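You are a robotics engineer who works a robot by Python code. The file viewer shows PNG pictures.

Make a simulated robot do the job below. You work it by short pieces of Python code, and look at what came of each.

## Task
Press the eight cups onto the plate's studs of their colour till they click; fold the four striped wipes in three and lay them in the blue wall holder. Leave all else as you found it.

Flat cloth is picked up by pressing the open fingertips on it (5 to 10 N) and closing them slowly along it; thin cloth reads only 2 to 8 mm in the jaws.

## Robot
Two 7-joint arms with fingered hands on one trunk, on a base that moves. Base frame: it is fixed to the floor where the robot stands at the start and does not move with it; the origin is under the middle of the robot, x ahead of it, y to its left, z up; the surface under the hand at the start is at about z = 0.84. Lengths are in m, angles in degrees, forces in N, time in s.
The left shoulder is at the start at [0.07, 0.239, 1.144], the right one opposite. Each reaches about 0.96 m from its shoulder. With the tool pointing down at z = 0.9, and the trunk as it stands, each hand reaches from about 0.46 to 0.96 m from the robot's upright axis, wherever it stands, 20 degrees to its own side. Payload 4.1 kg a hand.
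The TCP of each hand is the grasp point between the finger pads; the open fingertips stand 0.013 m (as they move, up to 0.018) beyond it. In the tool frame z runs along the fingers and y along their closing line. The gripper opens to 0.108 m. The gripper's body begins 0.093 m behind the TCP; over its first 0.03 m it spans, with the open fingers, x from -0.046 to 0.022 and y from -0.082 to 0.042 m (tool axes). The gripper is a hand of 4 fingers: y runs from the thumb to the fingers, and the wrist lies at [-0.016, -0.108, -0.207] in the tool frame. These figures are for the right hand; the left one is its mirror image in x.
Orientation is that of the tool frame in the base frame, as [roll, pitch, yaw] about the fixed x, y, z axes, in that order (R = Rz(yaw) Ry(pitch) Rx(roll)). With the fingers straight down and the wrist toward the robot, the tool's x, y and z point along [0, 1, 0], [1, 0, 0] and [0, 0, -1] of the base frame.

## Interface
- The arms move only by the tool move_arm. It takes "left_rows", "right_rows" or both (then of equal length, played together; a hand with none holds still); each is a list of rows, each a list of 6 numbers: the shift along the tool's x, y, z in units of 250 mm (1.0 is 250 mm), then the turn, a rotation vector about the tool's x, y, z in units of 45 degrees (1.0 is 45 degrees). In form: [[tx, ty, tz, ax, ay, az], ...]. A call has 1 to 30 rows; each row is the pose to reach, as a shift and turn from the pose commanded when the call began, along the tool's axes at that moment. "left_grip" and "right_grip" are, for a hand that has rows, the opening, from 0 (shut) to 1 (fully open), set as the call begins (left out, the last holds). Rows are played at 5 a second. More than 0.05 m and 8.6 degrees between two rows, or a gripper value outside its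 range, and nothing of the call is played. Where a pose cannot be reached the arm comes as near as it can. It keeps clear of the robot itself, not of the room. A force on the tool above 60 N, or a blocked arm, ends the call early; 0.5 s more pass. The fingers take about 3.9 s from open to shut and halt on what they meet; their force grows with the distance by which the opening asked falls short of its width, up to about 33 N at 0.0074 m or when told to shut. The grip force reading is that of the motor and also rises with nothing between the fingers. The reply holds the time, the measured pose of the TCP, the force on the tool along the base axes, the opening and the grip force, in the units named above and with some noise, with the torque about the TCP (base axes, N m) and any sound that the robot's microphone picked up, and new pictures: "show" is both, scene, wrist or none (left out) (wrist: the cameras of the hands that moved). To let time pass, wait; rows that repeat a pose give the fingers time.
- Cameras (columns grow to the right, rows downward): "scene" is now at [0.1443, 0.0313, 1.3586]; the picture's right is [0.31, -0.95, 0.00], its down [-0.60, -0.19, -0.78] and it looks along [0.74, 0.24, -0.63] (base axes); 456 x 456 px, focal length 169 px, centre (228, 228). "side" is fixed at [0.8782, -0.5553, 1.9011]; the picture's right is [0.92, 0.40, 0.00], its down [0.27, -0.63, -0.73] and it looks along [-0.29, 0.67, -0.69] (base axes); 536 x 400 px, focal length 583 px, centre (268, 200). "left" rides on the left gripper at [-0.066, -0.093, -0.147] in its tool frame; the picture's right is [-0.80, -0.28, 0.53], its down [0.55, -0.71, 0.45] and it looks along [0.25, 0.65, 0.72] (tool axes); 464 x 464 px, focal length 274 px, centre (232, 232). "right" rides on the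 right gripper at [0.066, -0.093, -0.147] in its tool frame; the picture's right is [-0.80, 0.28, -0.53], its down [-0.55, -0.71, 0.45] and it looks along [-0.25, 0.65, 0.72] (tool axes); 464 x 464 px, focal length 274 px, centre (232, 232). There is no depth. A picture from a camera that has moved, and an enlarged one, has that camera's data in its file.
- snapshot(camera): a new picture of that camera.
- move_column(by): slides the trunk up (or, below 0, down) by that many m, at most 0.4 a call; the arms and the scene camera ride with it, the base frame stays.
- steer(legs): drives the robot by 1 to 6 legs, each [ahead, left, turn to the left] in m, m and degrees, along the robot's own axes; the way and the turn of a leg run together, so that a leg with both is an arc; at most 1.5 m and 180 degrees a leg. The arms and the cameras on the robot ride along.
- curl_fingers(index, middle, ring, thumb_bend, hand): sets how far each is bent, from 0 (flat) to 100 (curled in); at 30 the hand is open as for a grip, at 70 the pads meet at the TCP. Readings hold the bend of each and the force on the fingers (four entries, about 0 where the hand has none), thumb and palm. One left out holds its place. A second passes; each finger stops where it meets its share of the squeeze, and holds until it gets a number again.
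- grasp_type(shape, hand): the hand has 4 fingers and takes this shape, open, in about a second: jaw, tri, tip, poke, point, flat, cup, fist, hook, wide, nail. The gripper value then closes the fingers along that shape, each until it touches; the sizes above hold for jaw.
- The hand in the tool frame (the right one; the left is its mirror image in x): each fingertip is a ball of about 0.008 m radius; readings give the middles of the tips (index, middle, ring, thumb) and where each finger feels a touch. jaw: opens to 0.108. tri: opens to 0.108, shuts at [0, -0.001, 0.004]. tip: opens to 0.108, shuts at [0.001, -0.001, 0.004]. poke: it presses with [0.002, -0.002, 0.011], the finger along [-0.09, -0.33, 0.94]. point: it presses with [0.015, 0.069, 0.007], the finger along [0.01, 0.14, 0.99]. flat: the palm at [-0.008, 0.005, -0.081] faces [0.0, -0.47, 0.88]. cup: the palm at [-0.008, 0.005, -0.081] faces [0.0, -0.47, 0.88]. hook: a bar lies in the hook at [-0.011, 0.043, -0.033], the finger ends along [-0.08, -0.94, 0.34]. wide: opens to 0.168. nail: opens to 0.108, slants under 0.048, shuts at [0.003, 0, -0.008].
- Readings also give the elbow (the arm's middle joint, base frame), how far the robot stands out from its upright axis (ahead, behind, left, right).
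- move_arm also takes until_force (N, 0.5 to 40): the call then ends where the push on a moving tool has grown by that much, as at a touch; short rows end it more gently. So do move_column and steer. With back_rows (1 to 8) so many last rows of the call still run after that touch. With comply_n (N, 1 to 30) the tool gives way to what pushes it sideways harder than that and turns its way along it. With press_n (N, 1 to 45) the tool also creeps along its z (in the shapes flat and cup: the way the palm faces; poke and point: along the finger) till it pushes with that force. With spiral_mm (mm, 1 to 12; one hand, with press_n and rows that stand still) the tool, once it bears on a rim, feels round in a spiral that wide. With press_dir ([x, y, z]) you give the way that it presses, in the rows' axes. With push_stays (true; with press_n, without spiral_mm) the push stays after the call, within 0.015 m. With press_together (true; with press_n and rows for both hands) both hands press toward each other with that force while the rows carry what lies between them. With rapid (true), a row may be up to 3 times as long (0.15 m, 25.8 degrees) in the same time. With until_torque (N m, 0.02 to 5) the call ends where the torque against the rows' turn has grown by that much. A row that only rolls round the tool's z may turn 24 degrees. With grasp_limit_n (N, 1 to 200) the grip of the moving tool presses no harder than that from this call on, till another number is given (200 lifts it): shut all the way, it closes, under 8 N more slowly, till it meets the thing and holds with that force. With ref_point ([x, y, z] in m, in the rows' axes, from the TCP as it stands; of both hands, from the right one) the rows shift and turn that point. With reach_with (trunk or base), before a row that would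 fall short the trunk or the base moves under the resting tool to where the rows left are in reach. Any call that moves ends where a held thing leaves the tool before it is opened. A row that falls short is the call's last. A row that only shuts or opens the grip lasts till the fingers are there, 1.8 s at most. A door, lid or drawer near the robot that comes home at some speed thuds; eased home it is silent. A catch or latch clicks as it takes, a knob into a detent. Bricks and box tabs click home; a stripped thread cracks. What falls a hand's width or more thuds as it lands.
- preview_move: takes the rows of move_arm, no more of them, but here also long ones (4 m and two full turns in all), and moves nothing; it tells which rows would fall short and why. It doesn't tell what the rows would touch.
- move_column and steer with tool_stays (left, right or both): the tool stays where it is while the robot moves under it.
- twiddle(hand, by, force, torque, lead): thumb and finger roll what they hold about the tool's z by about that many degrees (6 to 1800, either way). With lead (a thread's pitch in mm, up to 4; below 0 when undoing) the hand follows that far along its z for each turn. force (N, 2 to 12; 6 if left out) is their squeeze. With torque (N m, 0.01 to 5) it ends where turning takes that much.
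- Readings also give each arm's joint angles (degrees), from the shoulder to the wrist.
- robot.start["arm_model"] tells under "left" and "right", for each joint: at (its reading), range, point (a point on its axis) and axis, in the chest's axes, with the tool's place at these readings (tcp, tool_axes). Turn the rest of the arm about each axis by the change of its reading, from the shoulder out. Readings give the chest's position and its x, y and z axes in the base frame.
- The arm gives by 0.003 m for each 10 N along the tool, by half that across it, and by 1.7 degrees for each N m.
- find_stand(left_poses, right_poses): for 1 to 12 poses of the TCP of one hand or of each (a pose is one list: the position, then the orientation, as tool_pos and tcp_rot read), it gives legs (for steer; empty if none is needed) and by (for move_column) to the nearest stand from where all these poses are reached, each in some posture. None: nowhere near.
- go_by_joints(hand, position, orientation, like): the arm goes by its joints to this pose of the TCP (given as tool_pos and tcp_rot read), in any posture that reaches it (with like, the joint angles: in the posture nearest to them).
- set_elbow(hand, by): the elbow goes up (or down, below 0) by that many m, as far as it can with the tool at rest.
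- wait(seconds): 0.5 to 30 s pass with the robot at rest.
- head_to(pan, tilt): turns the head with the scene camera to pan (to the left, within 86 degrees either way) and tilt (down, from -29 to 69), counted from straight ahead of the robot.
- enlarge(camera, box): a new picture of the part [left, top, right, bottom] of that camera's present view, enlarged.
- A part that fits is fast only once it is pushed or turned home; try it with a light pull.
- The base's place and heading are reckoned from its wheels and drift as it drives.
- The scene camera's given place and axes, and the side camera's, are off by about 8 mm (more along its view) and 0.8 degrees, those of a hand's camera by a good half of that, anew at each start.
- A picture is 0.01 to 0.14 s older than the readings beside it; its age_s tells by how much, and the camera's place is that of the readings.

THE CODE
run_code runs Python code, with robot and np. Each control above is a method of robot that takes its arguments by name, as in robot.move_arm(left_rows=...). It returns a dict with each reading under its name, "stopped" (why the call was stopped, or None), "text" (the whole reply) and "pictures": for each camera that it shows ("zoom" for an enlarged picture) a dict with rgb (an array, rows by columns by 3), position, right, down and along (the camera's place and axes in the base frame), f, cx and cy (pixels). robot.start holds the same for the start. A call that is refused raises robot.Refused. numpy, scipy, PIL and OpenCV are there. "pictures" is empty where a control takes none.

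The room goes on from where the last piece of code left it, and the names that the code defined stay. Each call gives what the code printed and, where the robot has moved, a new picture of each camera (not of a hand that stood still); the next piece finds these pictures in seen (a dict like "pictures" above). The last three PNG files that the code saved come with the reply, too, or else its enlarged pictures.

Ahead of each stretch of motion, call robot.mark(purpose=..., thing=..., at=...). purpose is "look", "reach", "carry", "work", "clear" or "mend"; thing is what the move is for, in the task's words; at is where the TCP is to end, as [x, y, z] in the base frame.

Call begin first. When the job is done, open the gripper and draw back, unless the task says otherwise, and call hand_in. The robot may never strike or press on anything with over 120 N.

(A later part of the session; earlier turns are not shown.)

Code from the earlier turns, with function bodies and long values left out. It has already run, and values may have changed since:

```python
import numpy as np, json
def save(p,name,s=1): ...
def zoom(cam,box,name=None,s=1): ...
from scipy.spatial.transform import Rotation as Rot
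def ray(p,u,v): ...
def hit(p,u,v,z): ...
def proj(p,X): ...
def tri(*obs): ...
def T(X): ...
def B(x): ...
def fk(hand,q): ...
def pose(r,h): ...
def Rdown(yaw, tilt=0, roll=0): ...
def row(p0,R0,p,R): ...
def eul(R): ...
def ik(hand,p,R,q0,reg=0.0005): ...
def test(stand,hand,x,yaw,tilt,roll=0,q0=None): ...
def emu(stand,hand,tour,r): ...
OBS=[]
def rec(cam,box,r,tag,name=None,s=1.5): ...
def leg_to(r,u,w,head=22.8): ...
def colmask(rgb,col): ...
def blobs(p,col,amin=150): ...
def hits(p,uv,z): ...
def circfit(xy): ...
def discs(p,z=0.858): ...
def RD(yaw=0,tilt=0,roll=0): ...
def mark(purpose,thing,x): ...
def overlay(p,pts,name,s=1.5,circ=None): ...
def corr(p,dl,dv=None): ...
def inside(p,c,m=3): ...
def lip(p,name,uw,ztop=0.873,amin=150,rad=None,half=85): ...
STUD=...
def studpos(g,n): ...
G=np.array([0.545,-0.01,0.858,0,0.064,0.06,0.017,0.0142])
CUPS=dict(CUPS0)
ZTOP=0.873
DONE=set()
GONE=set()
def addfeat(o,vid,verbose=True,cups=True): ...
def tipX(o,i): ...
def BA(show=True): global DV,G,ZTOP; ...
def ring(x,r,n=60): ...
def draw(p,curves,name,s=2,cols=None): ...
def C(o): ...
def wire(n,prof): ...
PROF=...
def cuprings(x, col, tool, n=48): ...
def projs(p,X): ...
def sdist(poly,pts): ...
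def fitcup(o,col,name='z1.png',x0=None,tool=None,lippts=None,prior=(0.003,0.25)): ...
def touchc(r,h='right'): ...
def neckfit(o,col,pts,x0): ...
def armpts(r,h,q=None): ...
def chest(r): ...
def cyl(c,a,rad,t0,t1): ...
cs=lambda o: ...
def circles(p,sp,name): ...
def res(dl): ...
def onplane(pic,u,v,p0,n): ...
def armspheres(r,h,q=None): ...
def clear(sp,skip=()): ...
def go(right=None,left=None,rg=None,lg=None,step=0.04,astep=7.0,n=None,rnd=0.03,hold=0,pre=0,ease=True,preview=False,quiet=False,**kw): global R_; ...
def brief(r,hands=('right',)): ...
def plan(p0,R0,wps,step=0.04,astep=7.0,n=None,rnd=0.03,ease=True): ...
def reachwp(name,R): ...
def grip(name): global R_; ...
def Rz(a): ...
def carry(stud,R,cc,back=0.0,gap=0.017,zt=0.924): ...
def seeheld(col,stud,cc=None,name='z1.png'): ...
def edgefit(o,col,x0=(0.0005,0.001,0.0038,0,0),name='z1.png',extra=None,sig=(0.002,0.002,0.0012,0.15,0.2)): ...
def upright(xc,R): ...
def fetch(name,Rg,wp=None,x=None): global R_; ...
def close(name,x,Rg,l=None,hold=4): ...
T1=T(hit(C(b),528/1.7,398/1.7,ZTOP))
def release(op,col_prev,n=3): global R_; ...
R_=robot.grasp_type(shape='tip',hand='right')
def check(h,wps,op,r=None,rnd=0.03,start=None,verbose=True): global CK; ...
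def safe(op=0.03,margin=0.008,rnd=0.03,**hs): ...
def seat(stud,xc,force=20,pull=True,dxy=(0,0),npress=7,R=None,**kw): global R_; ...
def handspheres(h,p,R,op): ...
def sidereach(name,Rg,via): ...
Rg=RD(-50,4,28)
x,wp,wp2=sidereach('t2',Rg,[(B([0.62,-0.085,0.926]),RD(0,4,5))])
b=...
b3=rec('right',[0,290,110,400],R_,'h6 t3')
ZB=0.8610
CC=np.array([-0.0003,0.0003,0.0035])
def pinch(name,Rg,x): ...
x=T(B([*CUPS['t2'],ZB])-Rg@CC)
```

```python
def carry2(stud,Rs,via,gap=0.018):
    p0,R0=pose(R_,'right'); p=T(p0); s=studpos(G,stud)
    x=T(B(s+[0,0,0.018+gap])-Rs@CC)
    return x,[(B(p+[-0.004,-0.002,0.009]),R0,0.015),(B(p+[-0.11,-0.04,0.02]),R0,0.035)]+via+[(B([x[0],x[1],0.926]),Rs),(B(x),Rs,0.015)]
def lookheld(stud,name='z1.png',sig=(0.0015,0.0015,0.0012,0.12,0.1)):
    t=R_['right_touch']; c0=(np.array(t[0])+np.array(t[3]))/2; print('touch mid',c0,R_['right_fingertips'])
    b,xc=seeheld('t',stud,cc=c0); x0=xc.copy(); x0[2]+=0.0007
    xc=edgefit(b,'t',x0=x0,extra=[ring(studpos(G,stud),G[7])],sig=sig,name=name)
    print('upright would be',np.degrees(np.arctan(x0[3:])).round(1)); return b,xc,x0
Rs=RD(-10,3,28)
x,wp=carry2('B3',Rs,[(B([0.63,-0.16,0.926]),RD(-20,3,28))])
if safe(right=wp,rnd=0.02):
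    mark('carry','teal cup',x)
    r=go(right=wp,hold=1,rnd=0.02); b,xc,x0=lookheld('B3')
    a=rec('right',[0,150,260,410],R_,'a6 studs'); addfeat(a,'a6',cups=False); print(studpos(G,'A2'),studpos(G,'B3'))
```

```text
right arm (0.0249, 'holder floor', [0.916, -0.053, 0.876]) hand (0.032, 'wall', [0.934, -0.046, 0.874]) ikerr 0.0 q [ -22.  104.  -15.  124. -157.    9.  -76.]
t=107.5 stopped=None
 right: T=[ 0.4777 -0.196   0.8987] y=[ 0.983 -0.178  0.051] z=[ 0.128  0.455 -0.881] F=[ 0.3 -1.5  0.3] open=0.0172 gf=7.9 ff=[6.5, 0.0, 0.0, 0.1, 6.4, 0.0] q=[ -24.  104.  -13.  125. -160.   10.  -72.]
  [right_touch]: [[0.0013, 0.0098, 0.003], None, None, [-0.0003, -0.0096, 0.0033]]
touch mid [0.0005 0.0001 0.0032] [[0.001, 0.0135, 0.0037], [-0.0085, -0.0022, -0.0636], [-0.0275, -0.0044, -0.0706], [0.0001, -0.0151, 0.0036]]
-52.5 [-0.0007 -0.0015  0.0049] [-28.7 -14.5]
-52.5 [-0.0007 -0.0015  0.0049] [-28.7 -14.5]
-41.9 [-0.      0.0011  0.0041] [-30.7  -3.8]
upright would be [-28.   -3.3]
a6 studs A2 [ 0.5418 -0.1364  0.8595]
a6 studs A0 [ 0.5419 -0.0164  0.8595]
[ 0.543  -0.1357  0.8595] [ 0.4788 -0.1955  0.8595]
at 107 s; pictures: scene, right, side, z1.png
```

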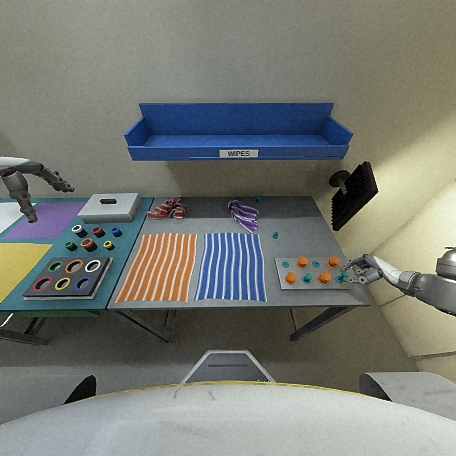

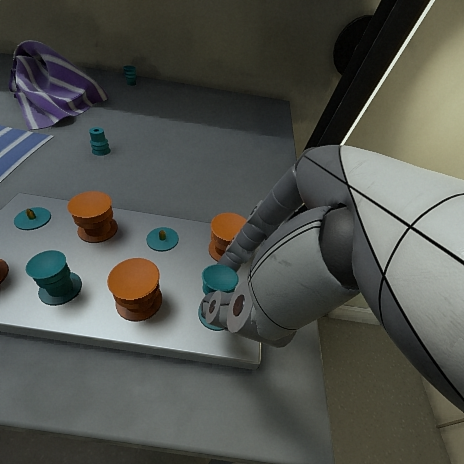

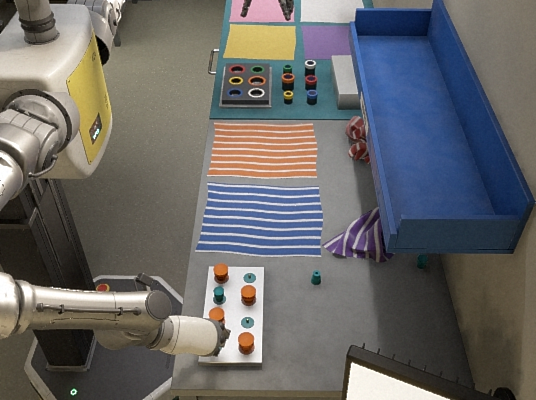

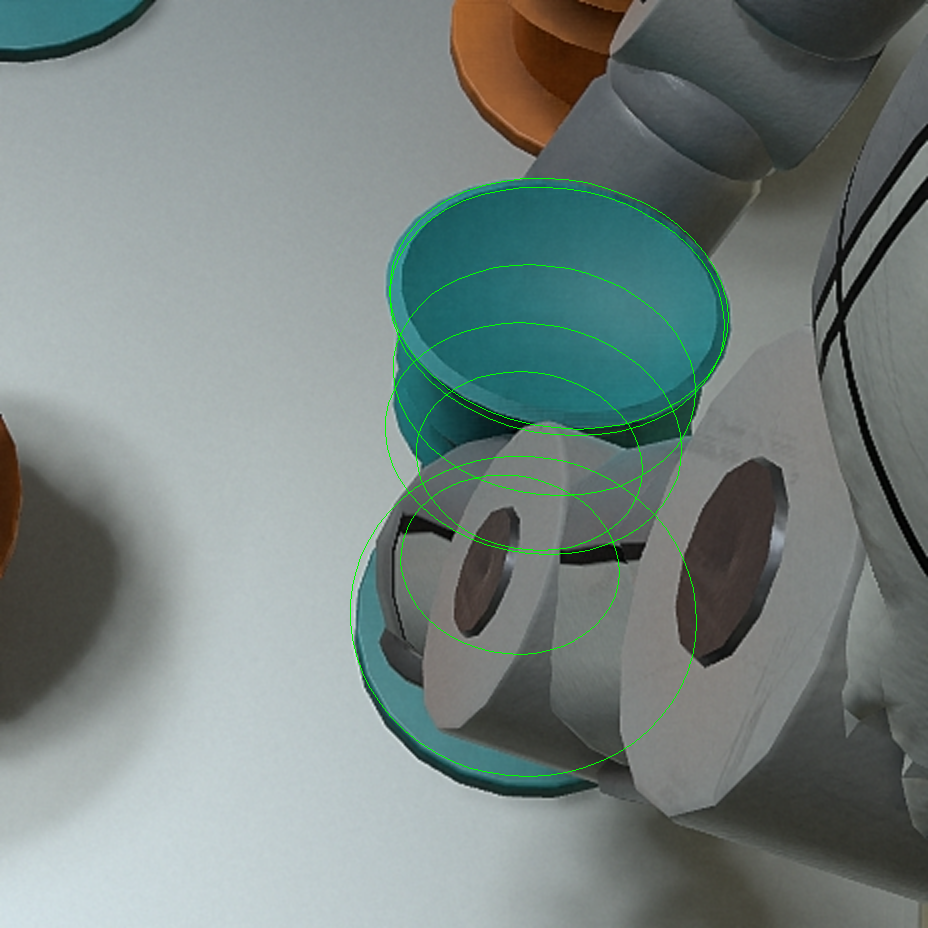

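```python
zc=rec('scene',[312,250,372,310],R_,'held scene')
xx=np.r_[0.0,0.0001,0.0037,x0[3],x0[4]]
s=studpos(G,'B3')
draw(C(zc),cuprings(xx,'t',b['tool'])+[ring(s,G[7]),ring(studpos(G,'A2'),G[7])],'z1.png',cols=[(0,255,0)]*6+[(255,0,0)]*2)
draw(C(b),cuprings(xx,'t',b['tool'])+[ring(s,G[7])],'z2.png',cols=[(0,255,0)]*6+[(255,0,0)])
save(zc,'z3.png',2)
```

```text
at 107 s; pictures: z1.png, z2.png, z3.png
```

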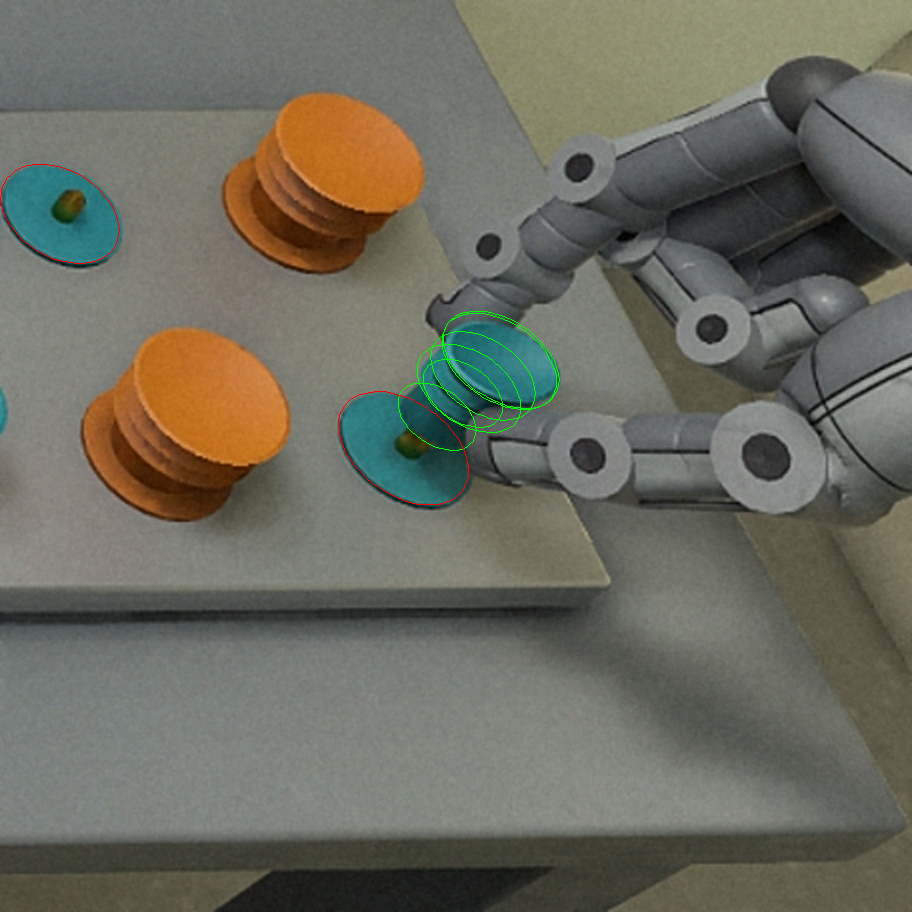

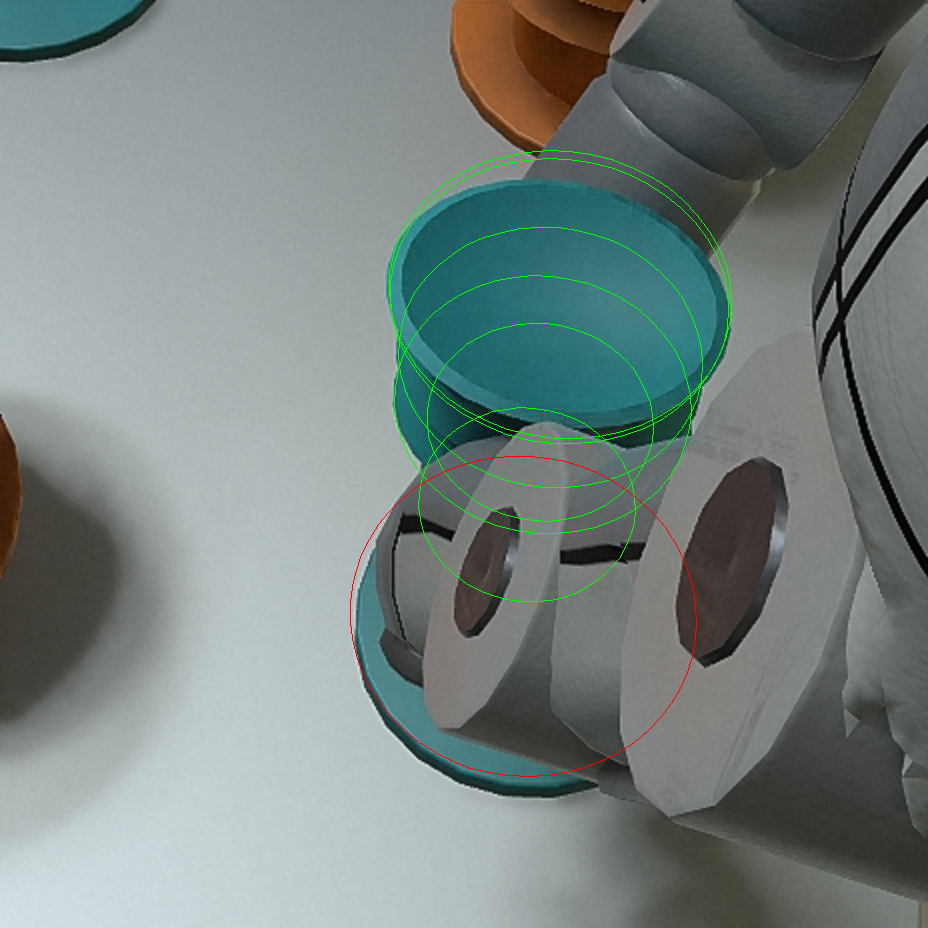

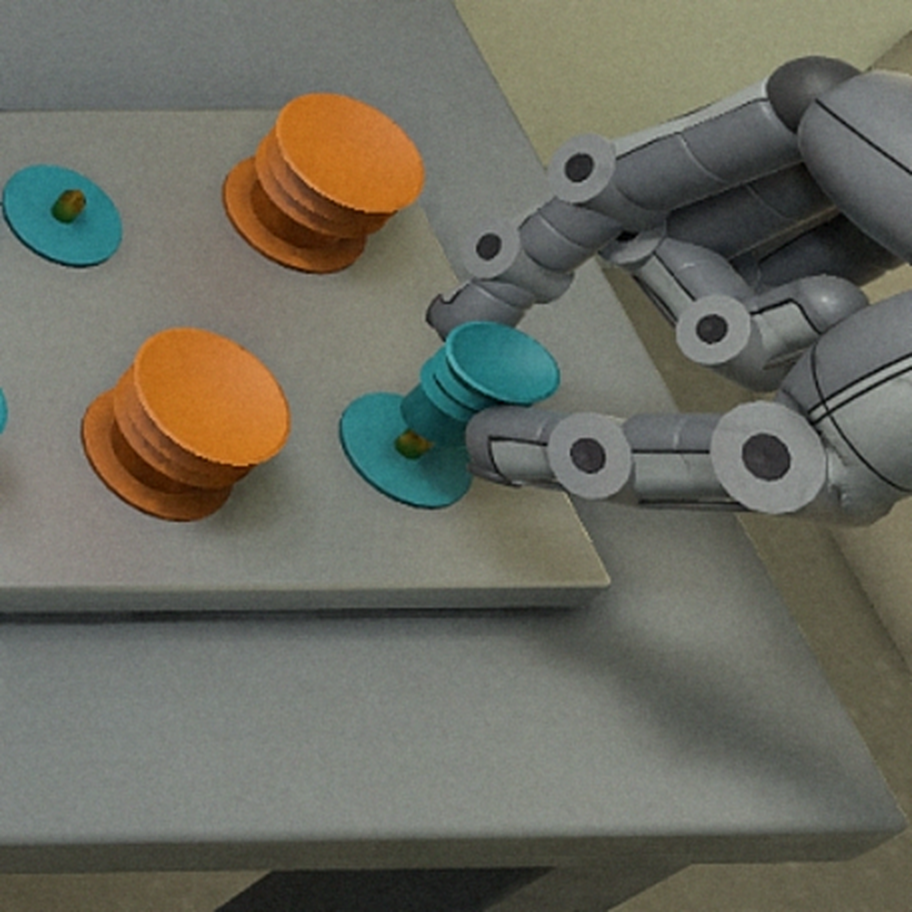

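```python
ok=seat('B3',xx,force=15,dxy=(-0.0009,-0.0005),grasp_limit_n=12,rg=0.05,R=pose(R_,'right')[1]); print(ok)
zc=rec('scene',[312,250,372,310],R_,'seated scene','z1.png',1.5)
```

```text
t=108.4 stopped=None
 right: T=[ 0.4777 -0.198   0.8946] y=[ 0.983 -0.178  0.051] z=[ 0.128  0.455 -0.881] F=[-1.4 -1.2 -0.5] open=0.0168 gf=11.8 ff=[9.6, 0.1, 0.0, 0.1, 9.5, 0.0] q=[ -23.  104.  -14.  124. -160.   10.  -73.]
  [right_touch]: [[0.0019, 0.009, 0.0031], None, None, [0.0013, -0.0081, 0.0028]]
neck off [-0.0003  0.0003  0.    ]
t=110.1 stopped=None
 right: T=[ 0.4779 -0.1988  0.8797] y=[ 0.983 -0.178  0.054] z=[ 0.13   0.454 -0.881] F=[ 0.6 -3.6 12.1] open=0.0176 gf=11.8 ff=[13.5, 0.0, 0.0, 0.0, 13.0, 0.0] q=[ -17.  101.  -21.  123. -158.    9.  -77.]
  [right_mean force]: [2.42, -1.52, 6.29]
  [right_touch]: [[0.0024, 0.0116, 0.0037], None, None, [0.0006, -0.0105, 0.0037]]
  [heard]: snap
neck over plate -0.001
t=111.3 stopped=None
 right: T=[ 0.4766 -0.1985  0.8818] y=[ 0.983 -0.178  0.051] z=[ 0.128  0.455 -0.881] F=[ 1.9 -0.7 -6.3] open=0.0168 gf=12.0 ff=[10.8, 0.0, 0.0, 0.0, 10.5, 0.1] q=[ -19.  102.  -19.  123. -159.   10.  -76.]
  [right_mean force]: [2.14, -1.81, -1.98]
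  [right_touch]: [[0.0009, 0.0121, 0.0041], None, None, [-0.0006, -0.0096, 0.0032]]
neck over plate 0.0011
True
at 111 s; pictures: scene, right, side, z1.png
```

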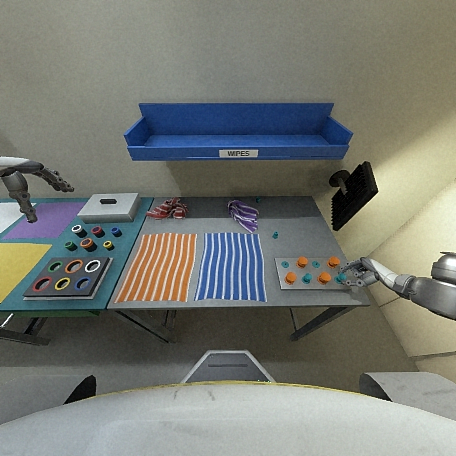

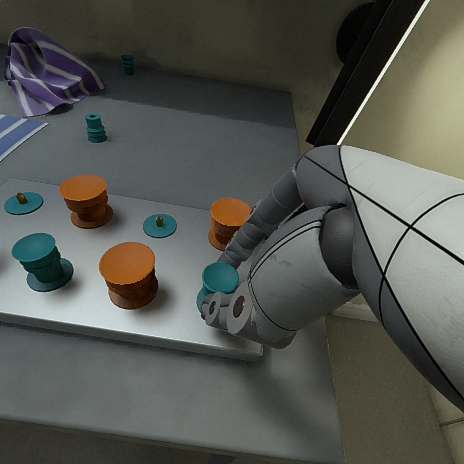

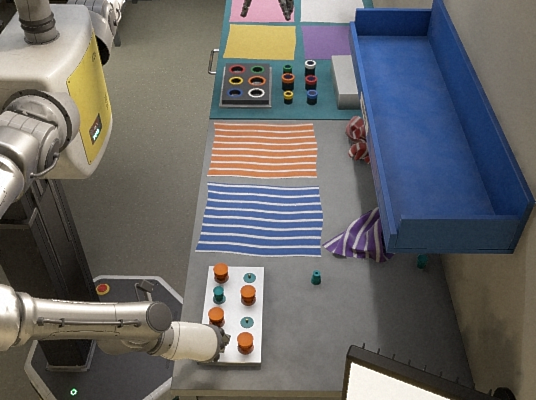

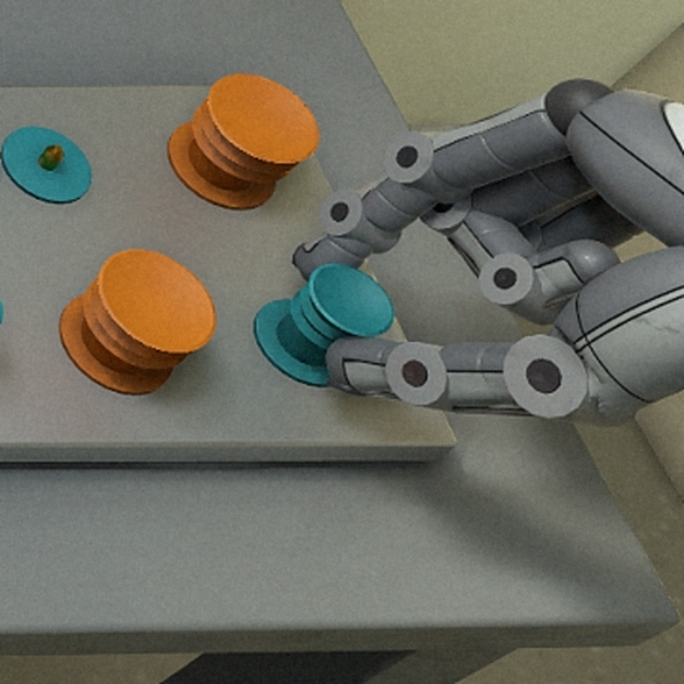

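```python
mark('clear','teal cup',T(pose(R_,'right')[0]))
dn=pose(R_,'right')[1].T@np.array([0,0,-1.])
R_=robot.move_arm(right_rows=[[float(v) for v in dn*0.002/0.25]+[0]*3]*3,right_grip=0.37); brief(R_)
CUPS['t3']=np.array([0.9411,0.0367])
Rg=RD(-42,4,28)
x,wp,wp2=sidereach('t3',Rg,[(B([0.64,-0.10,0.926]),RD(-20,4,28))])
if safe(right=wp+wp2,op=0.04):
    mark('reach','teal cup',x)
    r=go(right=wp)
    b=rec('right',[130,200,270,340],R_,'h7'); draw(C(b),wire('t3',PROF['t']),'z1.png')
    l=lip(C(b),'t3',CUPS['t3'],ZTOP); print(l['xy'] if l else None,CUPS['t3'],clear(armspheres(R_,'right')))
    zp=rec('scene',[270,225,360,315],R_,'plate again','z2.png')
    for col,xx_,rad,e,c in discs(C(zp),G[2]):
        for n in('A0','A2'):
            if np.linalg.norm(xx_[:2]-studpos(G,n)[:2])<0.01: print(n,xx_-studpos(G,n),rad)
```

```text
t=112.3 stopped=None
 right: T=[ 0.4773 -0.1972  0.882 ] y=[ 0.983 -0.178  0.051] z=[ 0.128  0.455 -0.881] F=[ 1.2 -1.5  0.3] open=0.0316 gf=0.1 ff=[0.0, 0.0, 0.0, 0.0, 0.1, 0.0] q=[ -18.  101.  -20.  123. -158.   10.  -77.]
  [right_mean force]: [1.61, -1.58, -0.19]
right arm (0.0382, 'holder floor', [0.903, -0.008, 0.873]) hand (0.018, 'wall', [0.94, 0.036, 0.864]) ikerr 0.0 q [  55.   28.  -39.   55. -161.   55.  -93.]
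t=117.2 stopped=None
 right: T=[0.9192 0.0141 0.8672] y=[ 0.744 -0.664  0.068] z=[ 0.356  0.309 -0.882] F=[ 0.8 -0.5  0. ] open=0.0424 gf=0.0 ff=[0.0, 0.0, 0.1, 0.1, 0.0, 0.0] q=[  54.   35.  -45.   64. -156.   56.  -88.]
[0.9414 0.0363 0.8711] [0.9411 0.0367] (0.0348, 'holder floor')
A0 [-0.0012 -0.0001  0.    ] 0.01412787994559123
A2 [-0.002  -0.0001  0.    ] 0.01416175859908734
at 117 s; pictures: scene, right, side, z1.png, z2.png
```

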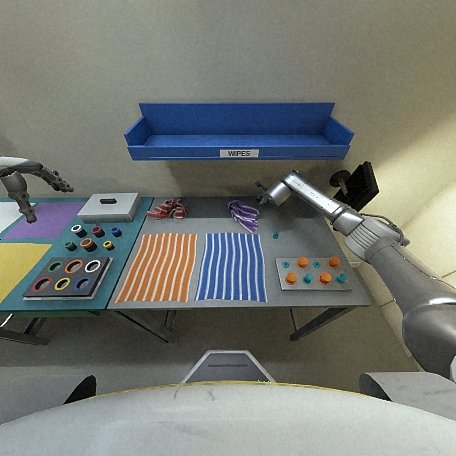

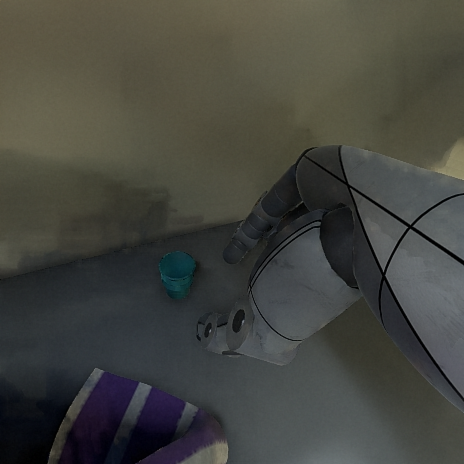

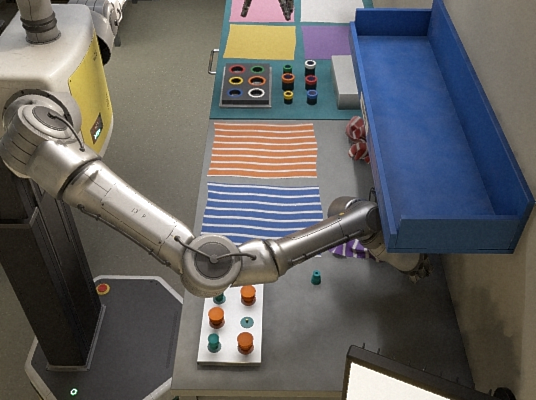

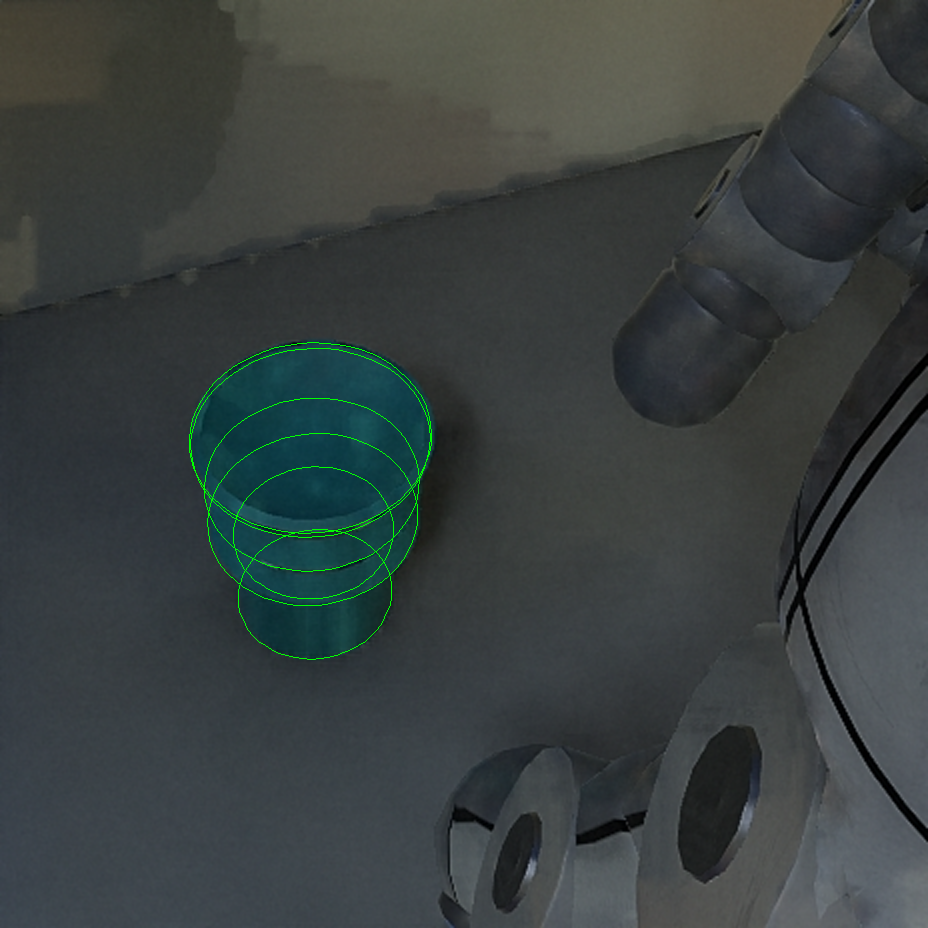

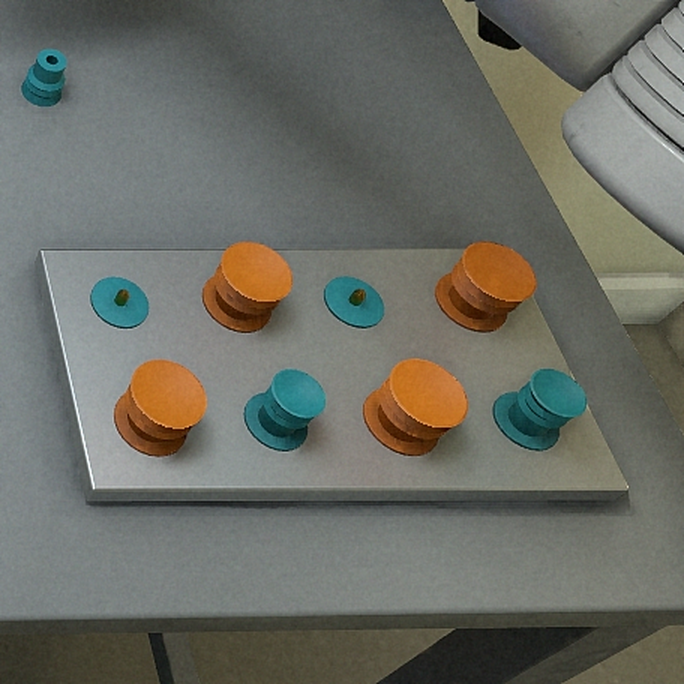

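```python
G[0]-=0.0012; G[3]-=0.0067
CUPS['t3']=l['xy'][:2]
x=T(B([*CUPS['t3'],ZB])-Rg@CC)
if pinch('t3',Rg,x):
    Rs=RD(5,3,28)
    x,wp=carry2('A2',Rs,[(B([0.68,-0.085,0.926]),RD(-10,3,28))])
    if safe(right=wp,rnd=0.02):
        mark('carry','teal cup',x)
        r=go(right=wp,hold=1,rnd=0.02)
        t=R_['right_touch']; c0=(np.array(t[0])+np.array(t[3]))/2; b,xx=seeheld('t','A2',cc=c0+[-0.0005,0,0.0005],name='z2.png'); print(xx)
        zc=rec('scene',[290,232,350,292],R_,'held scene'); s=studpos(G,'A2')
        draw(C(zc),cuprings(xx,'t',b['tool'])+[ring(s,G[7])],'z3.png',cols=[(0,255,0)]*6+[(255,0,0)])
        a=rec('right',[0,220,150,370],R_,'a7 studs'); addfeat(a,'a7',cups=False); print(studpos(G,'A0'))
```

```text
t=118.4 stopped=None
 right: T=[0.9407 0.0352 0.8638] y=[ 0.742 -0.667  0.074] z=[ 0.363  0.306 -0.88 ] F=[ 0.1 -1.1  0.2] open=0.0368 gf=0.0 ff=[0.0, 0.0, 0.0, 0.0, 0.1, 0.0] q=[  60.   32.  -54.   56. -153.   52.  -84.]
cup off the pinch centre [ 0.0002 -0.0013 -0.0004]
t=120.1 stopped=None
 right: T=[0.94   0.036  0.8638] y=[ 0.742 -0.667  0.074] z=[ 0.363  0.306 -0.88 ] F=[ 0.9 -1.   0.5] open=0.0144 gf=8.3 ff=[6.8, 0.0, 0.0, 0.1, 6.9, 0.0] q=[  60.   32.  -54.   56. -154.   52.  -84.]
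  [right_mean force]: [1.15, -0.84, 0.62]
  [right_touch]: [[0.0013, 0.0081, 0.0043], None, None, [0.0002, -0.0096, 0.0028]]
[[0.0015, 0.0132, 0.0044], [-0.0083, -0.0032, -0.0596], [-0.0263, -0.0073, -0.0687], [-0.0001, -0.0163, 0.0032]]
right arm (0.0275, 'holder floor', [0.908, 0.024, 0.876]) hand (0.0338, 'wall', [0.926, 0.03, 0.874]) ikerr 0.0004 q [  -9.   75.  -12.  110.  -90.   32. -170.]
t=124.8 stopped=None
 right: T=[ 0.5403 -0.1356  0.9006] y=[0.995 0.085 0.043] z=[-0.003  0.476 -0.879] F=[-0.  -1.4  0.1] open=0.0144 gf=8.1 ff=[9.1, 0.0, 0.0, 0.0, 9.1, 0.1] q=[  -6.   82.  -21.  110.  -83.   24. -172.]
  [right_touch]: [[0.0013, 0.0106, 0.0043], None, None, [0.0013, -0.0122, 0.0042]]
[ 0.0008 -0.0008  0.0048 -0.5391 -0.0489]
a7 studs A0 [ 0.5423 -0.0163  0.8595]
[ 0.542  -0.0158  0.8595]
at 125 s; pictures: scene, right, side, z1.png, z2.png, z3.png
```

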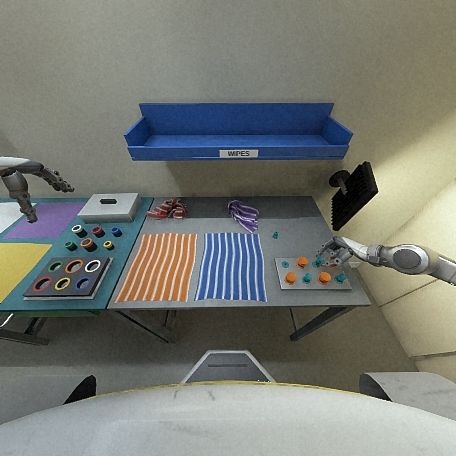

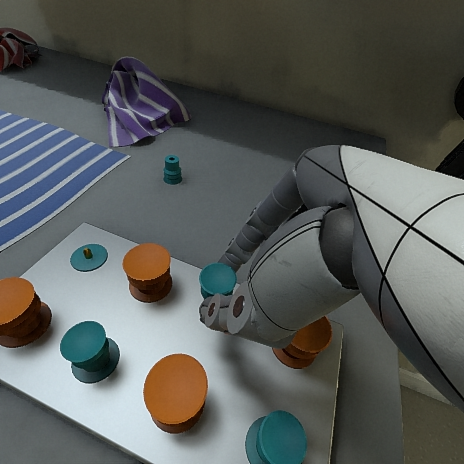

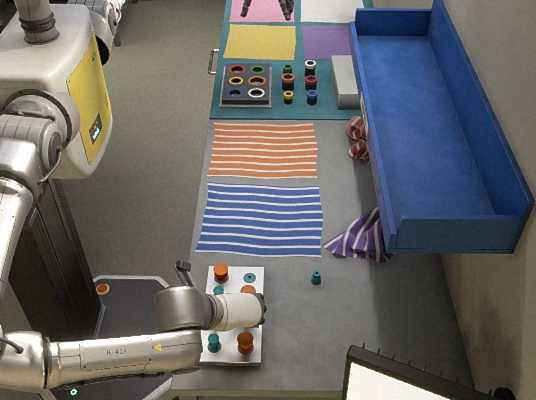

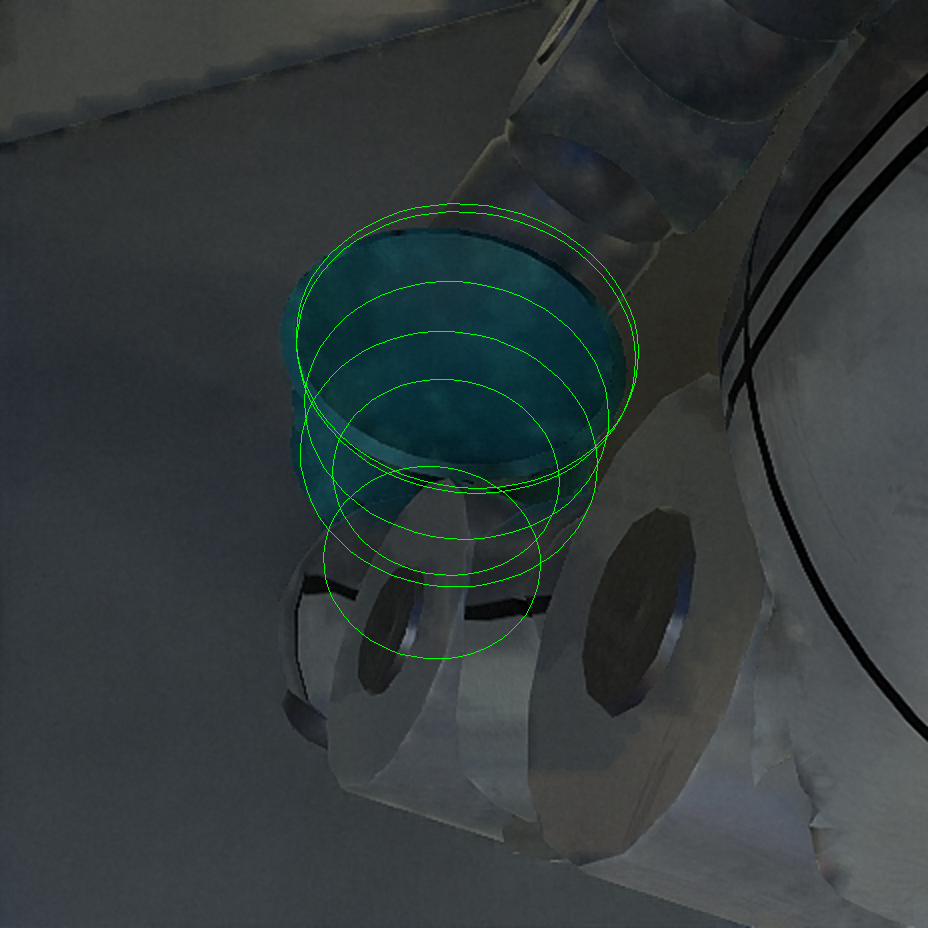

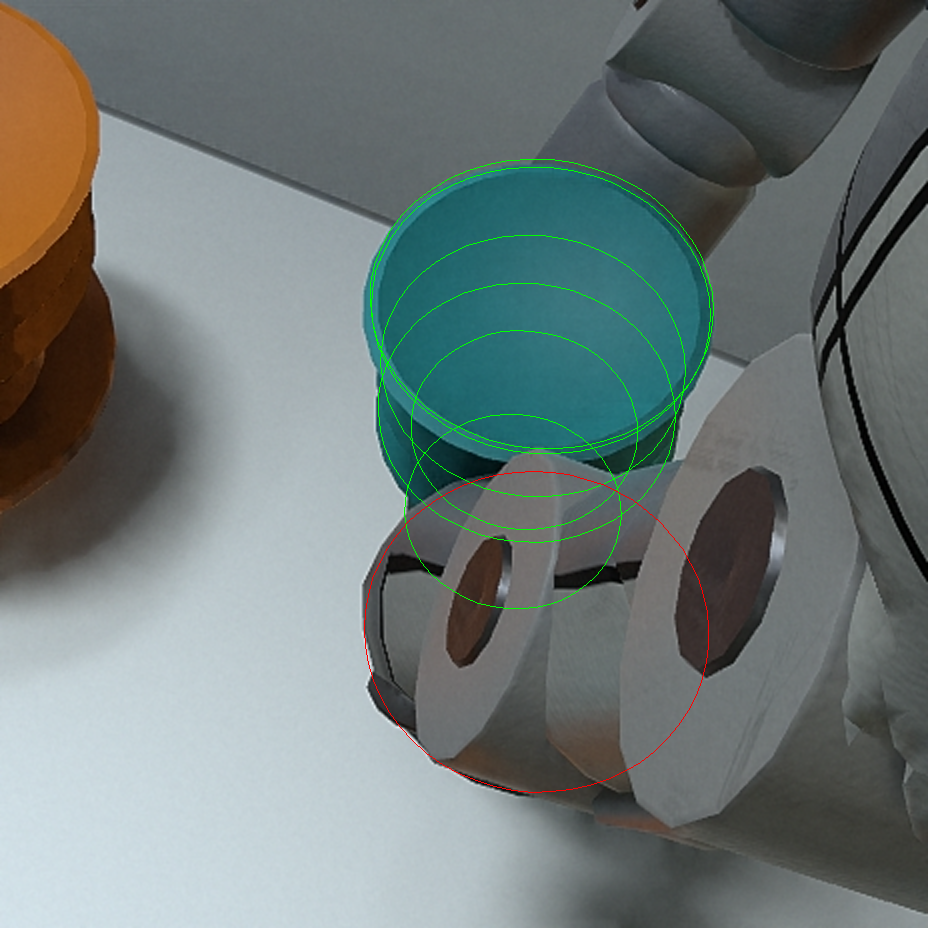

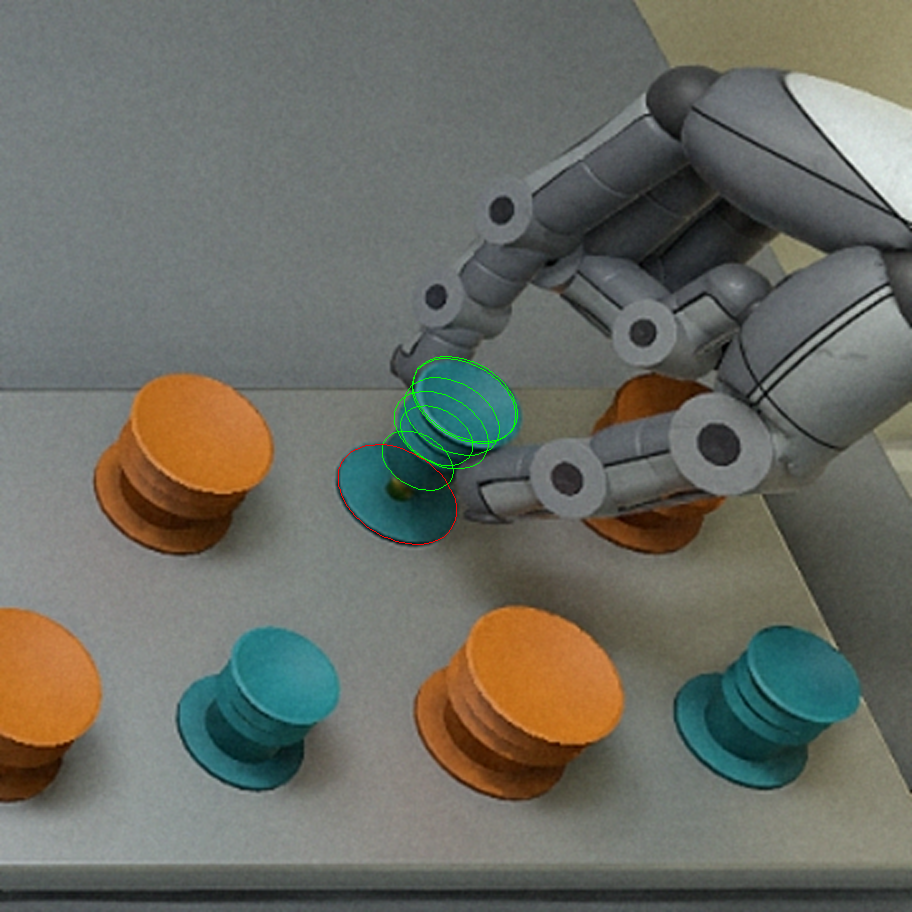

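```python
def seat(stud,xc,force=20,pull=True,dxy=(0,0),npress=7,R=None,**kw):
    global R_
    p0,R0=pose(R_,'right'); R=upright(xc,R0) if R is None else R; s=studpos(G,stud)+[dxy[0],dxy[1],0]
    ax=np.array([xc[3],xc[4],1.]); ax/=np.linalg.norm(ax); neck=xc[:3]+0.018*ax
    x=B(s+[0,0,0.0135])-R@neck
    thing=('orange' if STUD[stud][2]=='o' else 'teal')+' cup'
    mark('work',thing,T(x)-[0,0,0.013])
    ang=np.degrees(Rot.from_matrix(R0.T@R).magnitude())
    go(right=[(x,R)],n=max(2,int(ang/3)+1),ease=False,**kw)
    p,R1=pose(R_,'right'); e=R1.T@np.r_[(B(s)-(p+R1@neck))[:2],0]; print('neck off',T(R1@e))
    dn=[float(v) for v in R1.T@np.array([0,0,-1.])]
    R_=robot.move_arm(right_rows=[[float(v) for v in e/0.25]+[0]*3]*npress,press_n=force,press_dir=dn); brief(R_)
    p,R1=pose(R_,'right'); h=(p+R1@neck)[2]-G[2]; print('neck over plate',round(h,4))
    ok='snap' in str(R_.get('heard',''))
    if ok and pull:
        R_=robot.move_arm(right_rows=[[0]*6]*3,press_n=1,press_dir=[-v for v in dn]); brief(R_)
        p,R1=pose(R_,'right'); h=(p+R1@neck)[2]-G[2]; print('neck over plate',round(h,4)); ok=h<0.003
        if ok: DONE.add(stud)
    return ok
xx[1]=-0.0012
ok=seat('A2',xx,force=15,dxy=(-0.0002,-0.0002),grasp_limit_n=12,rg=0.05,R=Rz(-5)@pose(R_,'right')[1]); print(ok)
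zc=rec('scene',[290,232,350,292],R_,'seated scene','z1.png',1.5)
```

```text
t=125.7 stopped=None
 right: T=[ 0.5423 -0.1391  0.8948] y=[0.999 0.001 0.051] z=[ 0.044  0.475 -0.879] F=[-0.3 -0.3  1.3] open=0.0148 gf=12.1 ff=[11.8, 0.1, 0.1, 0.0, 11.7, 0.0] q=[  -5.   84.  -23.  112.  -92.   20. -158.]
  [right_touch]: [[0.002, 0.0105, 0.0033], None, None, [0.0007, -0.0112, 0.0041]]
neck off [-0.0006  0.0003  0.    ]
t=127.3 stopped=None
 right: T=[ 0.5426 -0.1396  0.8797] y=[ 0.999 -0.     0.052] z=[ 0.046  0.476 -0.878] F=[-0.4 -3.4 10. ] open=0.014 gf=12.1 ff=[13.5, 0.1, 0.0, 0.0, 13.2, 0.0] q=[  -5.   82.  -24.  110.  -93.   20. -160.]
  [right_mean force]: [0.85, -1.17, 3.99]
  [right_touch]: [[0.0021, 0.0098, 0.0042], None, None, [-0.0002, -0.0115, 0.0043]]
  [heard]: snap
neck over plate -0.0016
t=128.2 stopped=None
 right: T=[ 0.5418 -0.1398  0.8816] y=[0.999 0.002 0.049] z=[ 0.043  0.472 -0.881] F=[ 2.  -1.8 -7.1] open=0.0128 gf=12.1 ff=[12.3, 0.1, 0.0, 0.1, 9.9, 0.0] q=[  -5.   83.  -24.  111.  -94.   20. -159.]
  [right_mean force]: [2.22, -1.89, 0.64]
  [right_touch]: [[0.0014, 0.0115, 0.005], None, None, [0.0013, -0.0107, 0.0038]]
neck over plate 0.0003
True
at 128 s; pictures: scene, right, side, z1.png
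```

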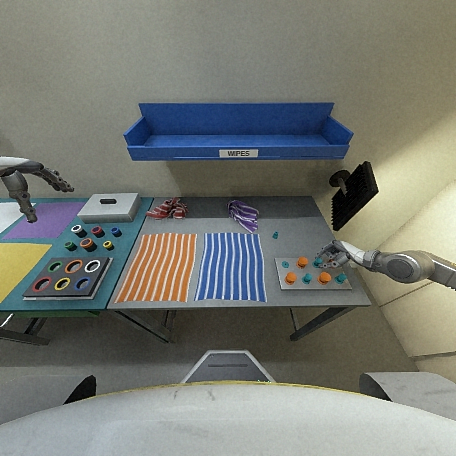

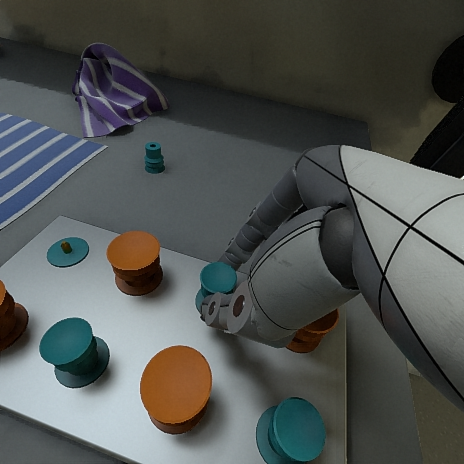

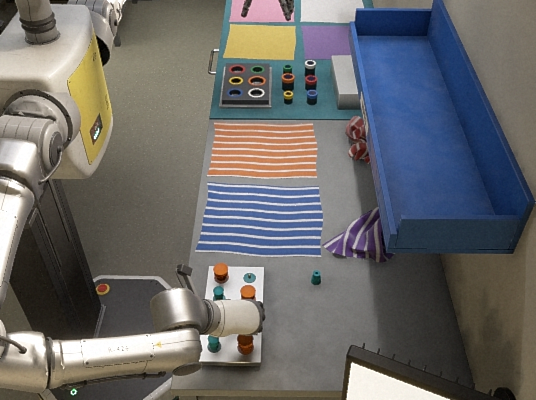

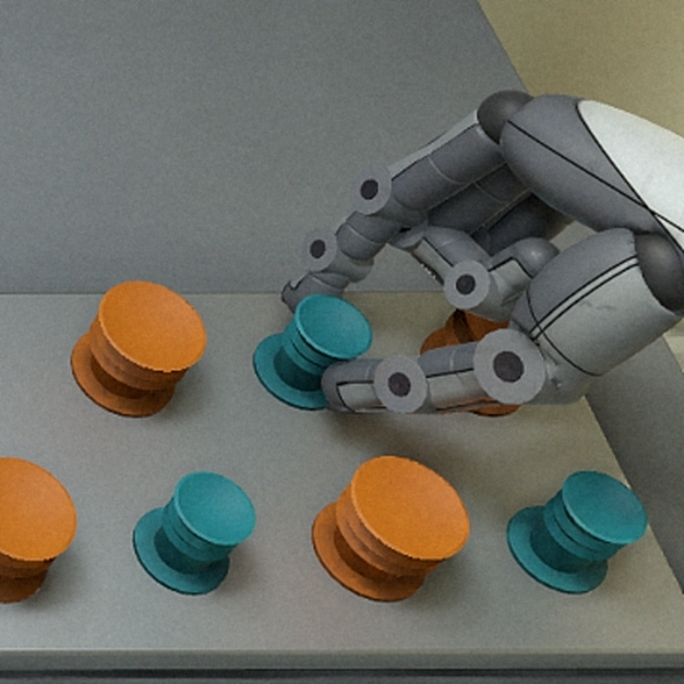

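```python
bt=rec('right',[125,125,185,185],R_,'t1 look')
def wireU(xy): return [ring([xy[0],xy[1],ZTOP-0.029+dz],rr) for dz,rr in PROF['t']]
draw(C(bt),wireU(T1),'z1.png')
m4=[o for o in OBS if o['tag']=='m4'][0]; T1=T(hit(C(m4),528/1.7,398/1.7,ZTOP)); print(T1)
def pv(hand,seq):
    p0,R0=pose(R_,hand); return robot.preview_move(**{hand+'_rows':[row(p0,R0,p,R) for p,R in seq]})['text'].split('\n')[0]
s=studpos(G,'A0')
for yaw,yaw2 in [(-20,0),(-20,20),(0,20),(-10,30),(-30,10)]:
    P=lambda z,y,ro,xy=T1:(B([xy[0],xy[1],z])-RD(y,2,ro)@CC,RD(y,2,ro))
    seq=[P(0.926,0,28,[0.542,-0.139]),P(0.89,yaw,50),P(0.855,yaw,50),P(0.87,yaw,5),P(0.855,yaw,-40),P(0.855,yaw,5),P(0.855,yaw,50),P(0.88,yaw,5),P(0.92,yaw2,-40,s),P(0.878,yaw2,-40,s)]
    print(yaw,yaw2,pv('right',seq)[:250])
```

```text
[ 0.6938 -0.0096  0.8711]
-20 0 every row is in reach
-20 20 every row is in reach
0 20 every row is in reach
-10 30 every row is in reach
-30 10 every row is in reach
at 128 s; pictures: scene, side, z1.png
```

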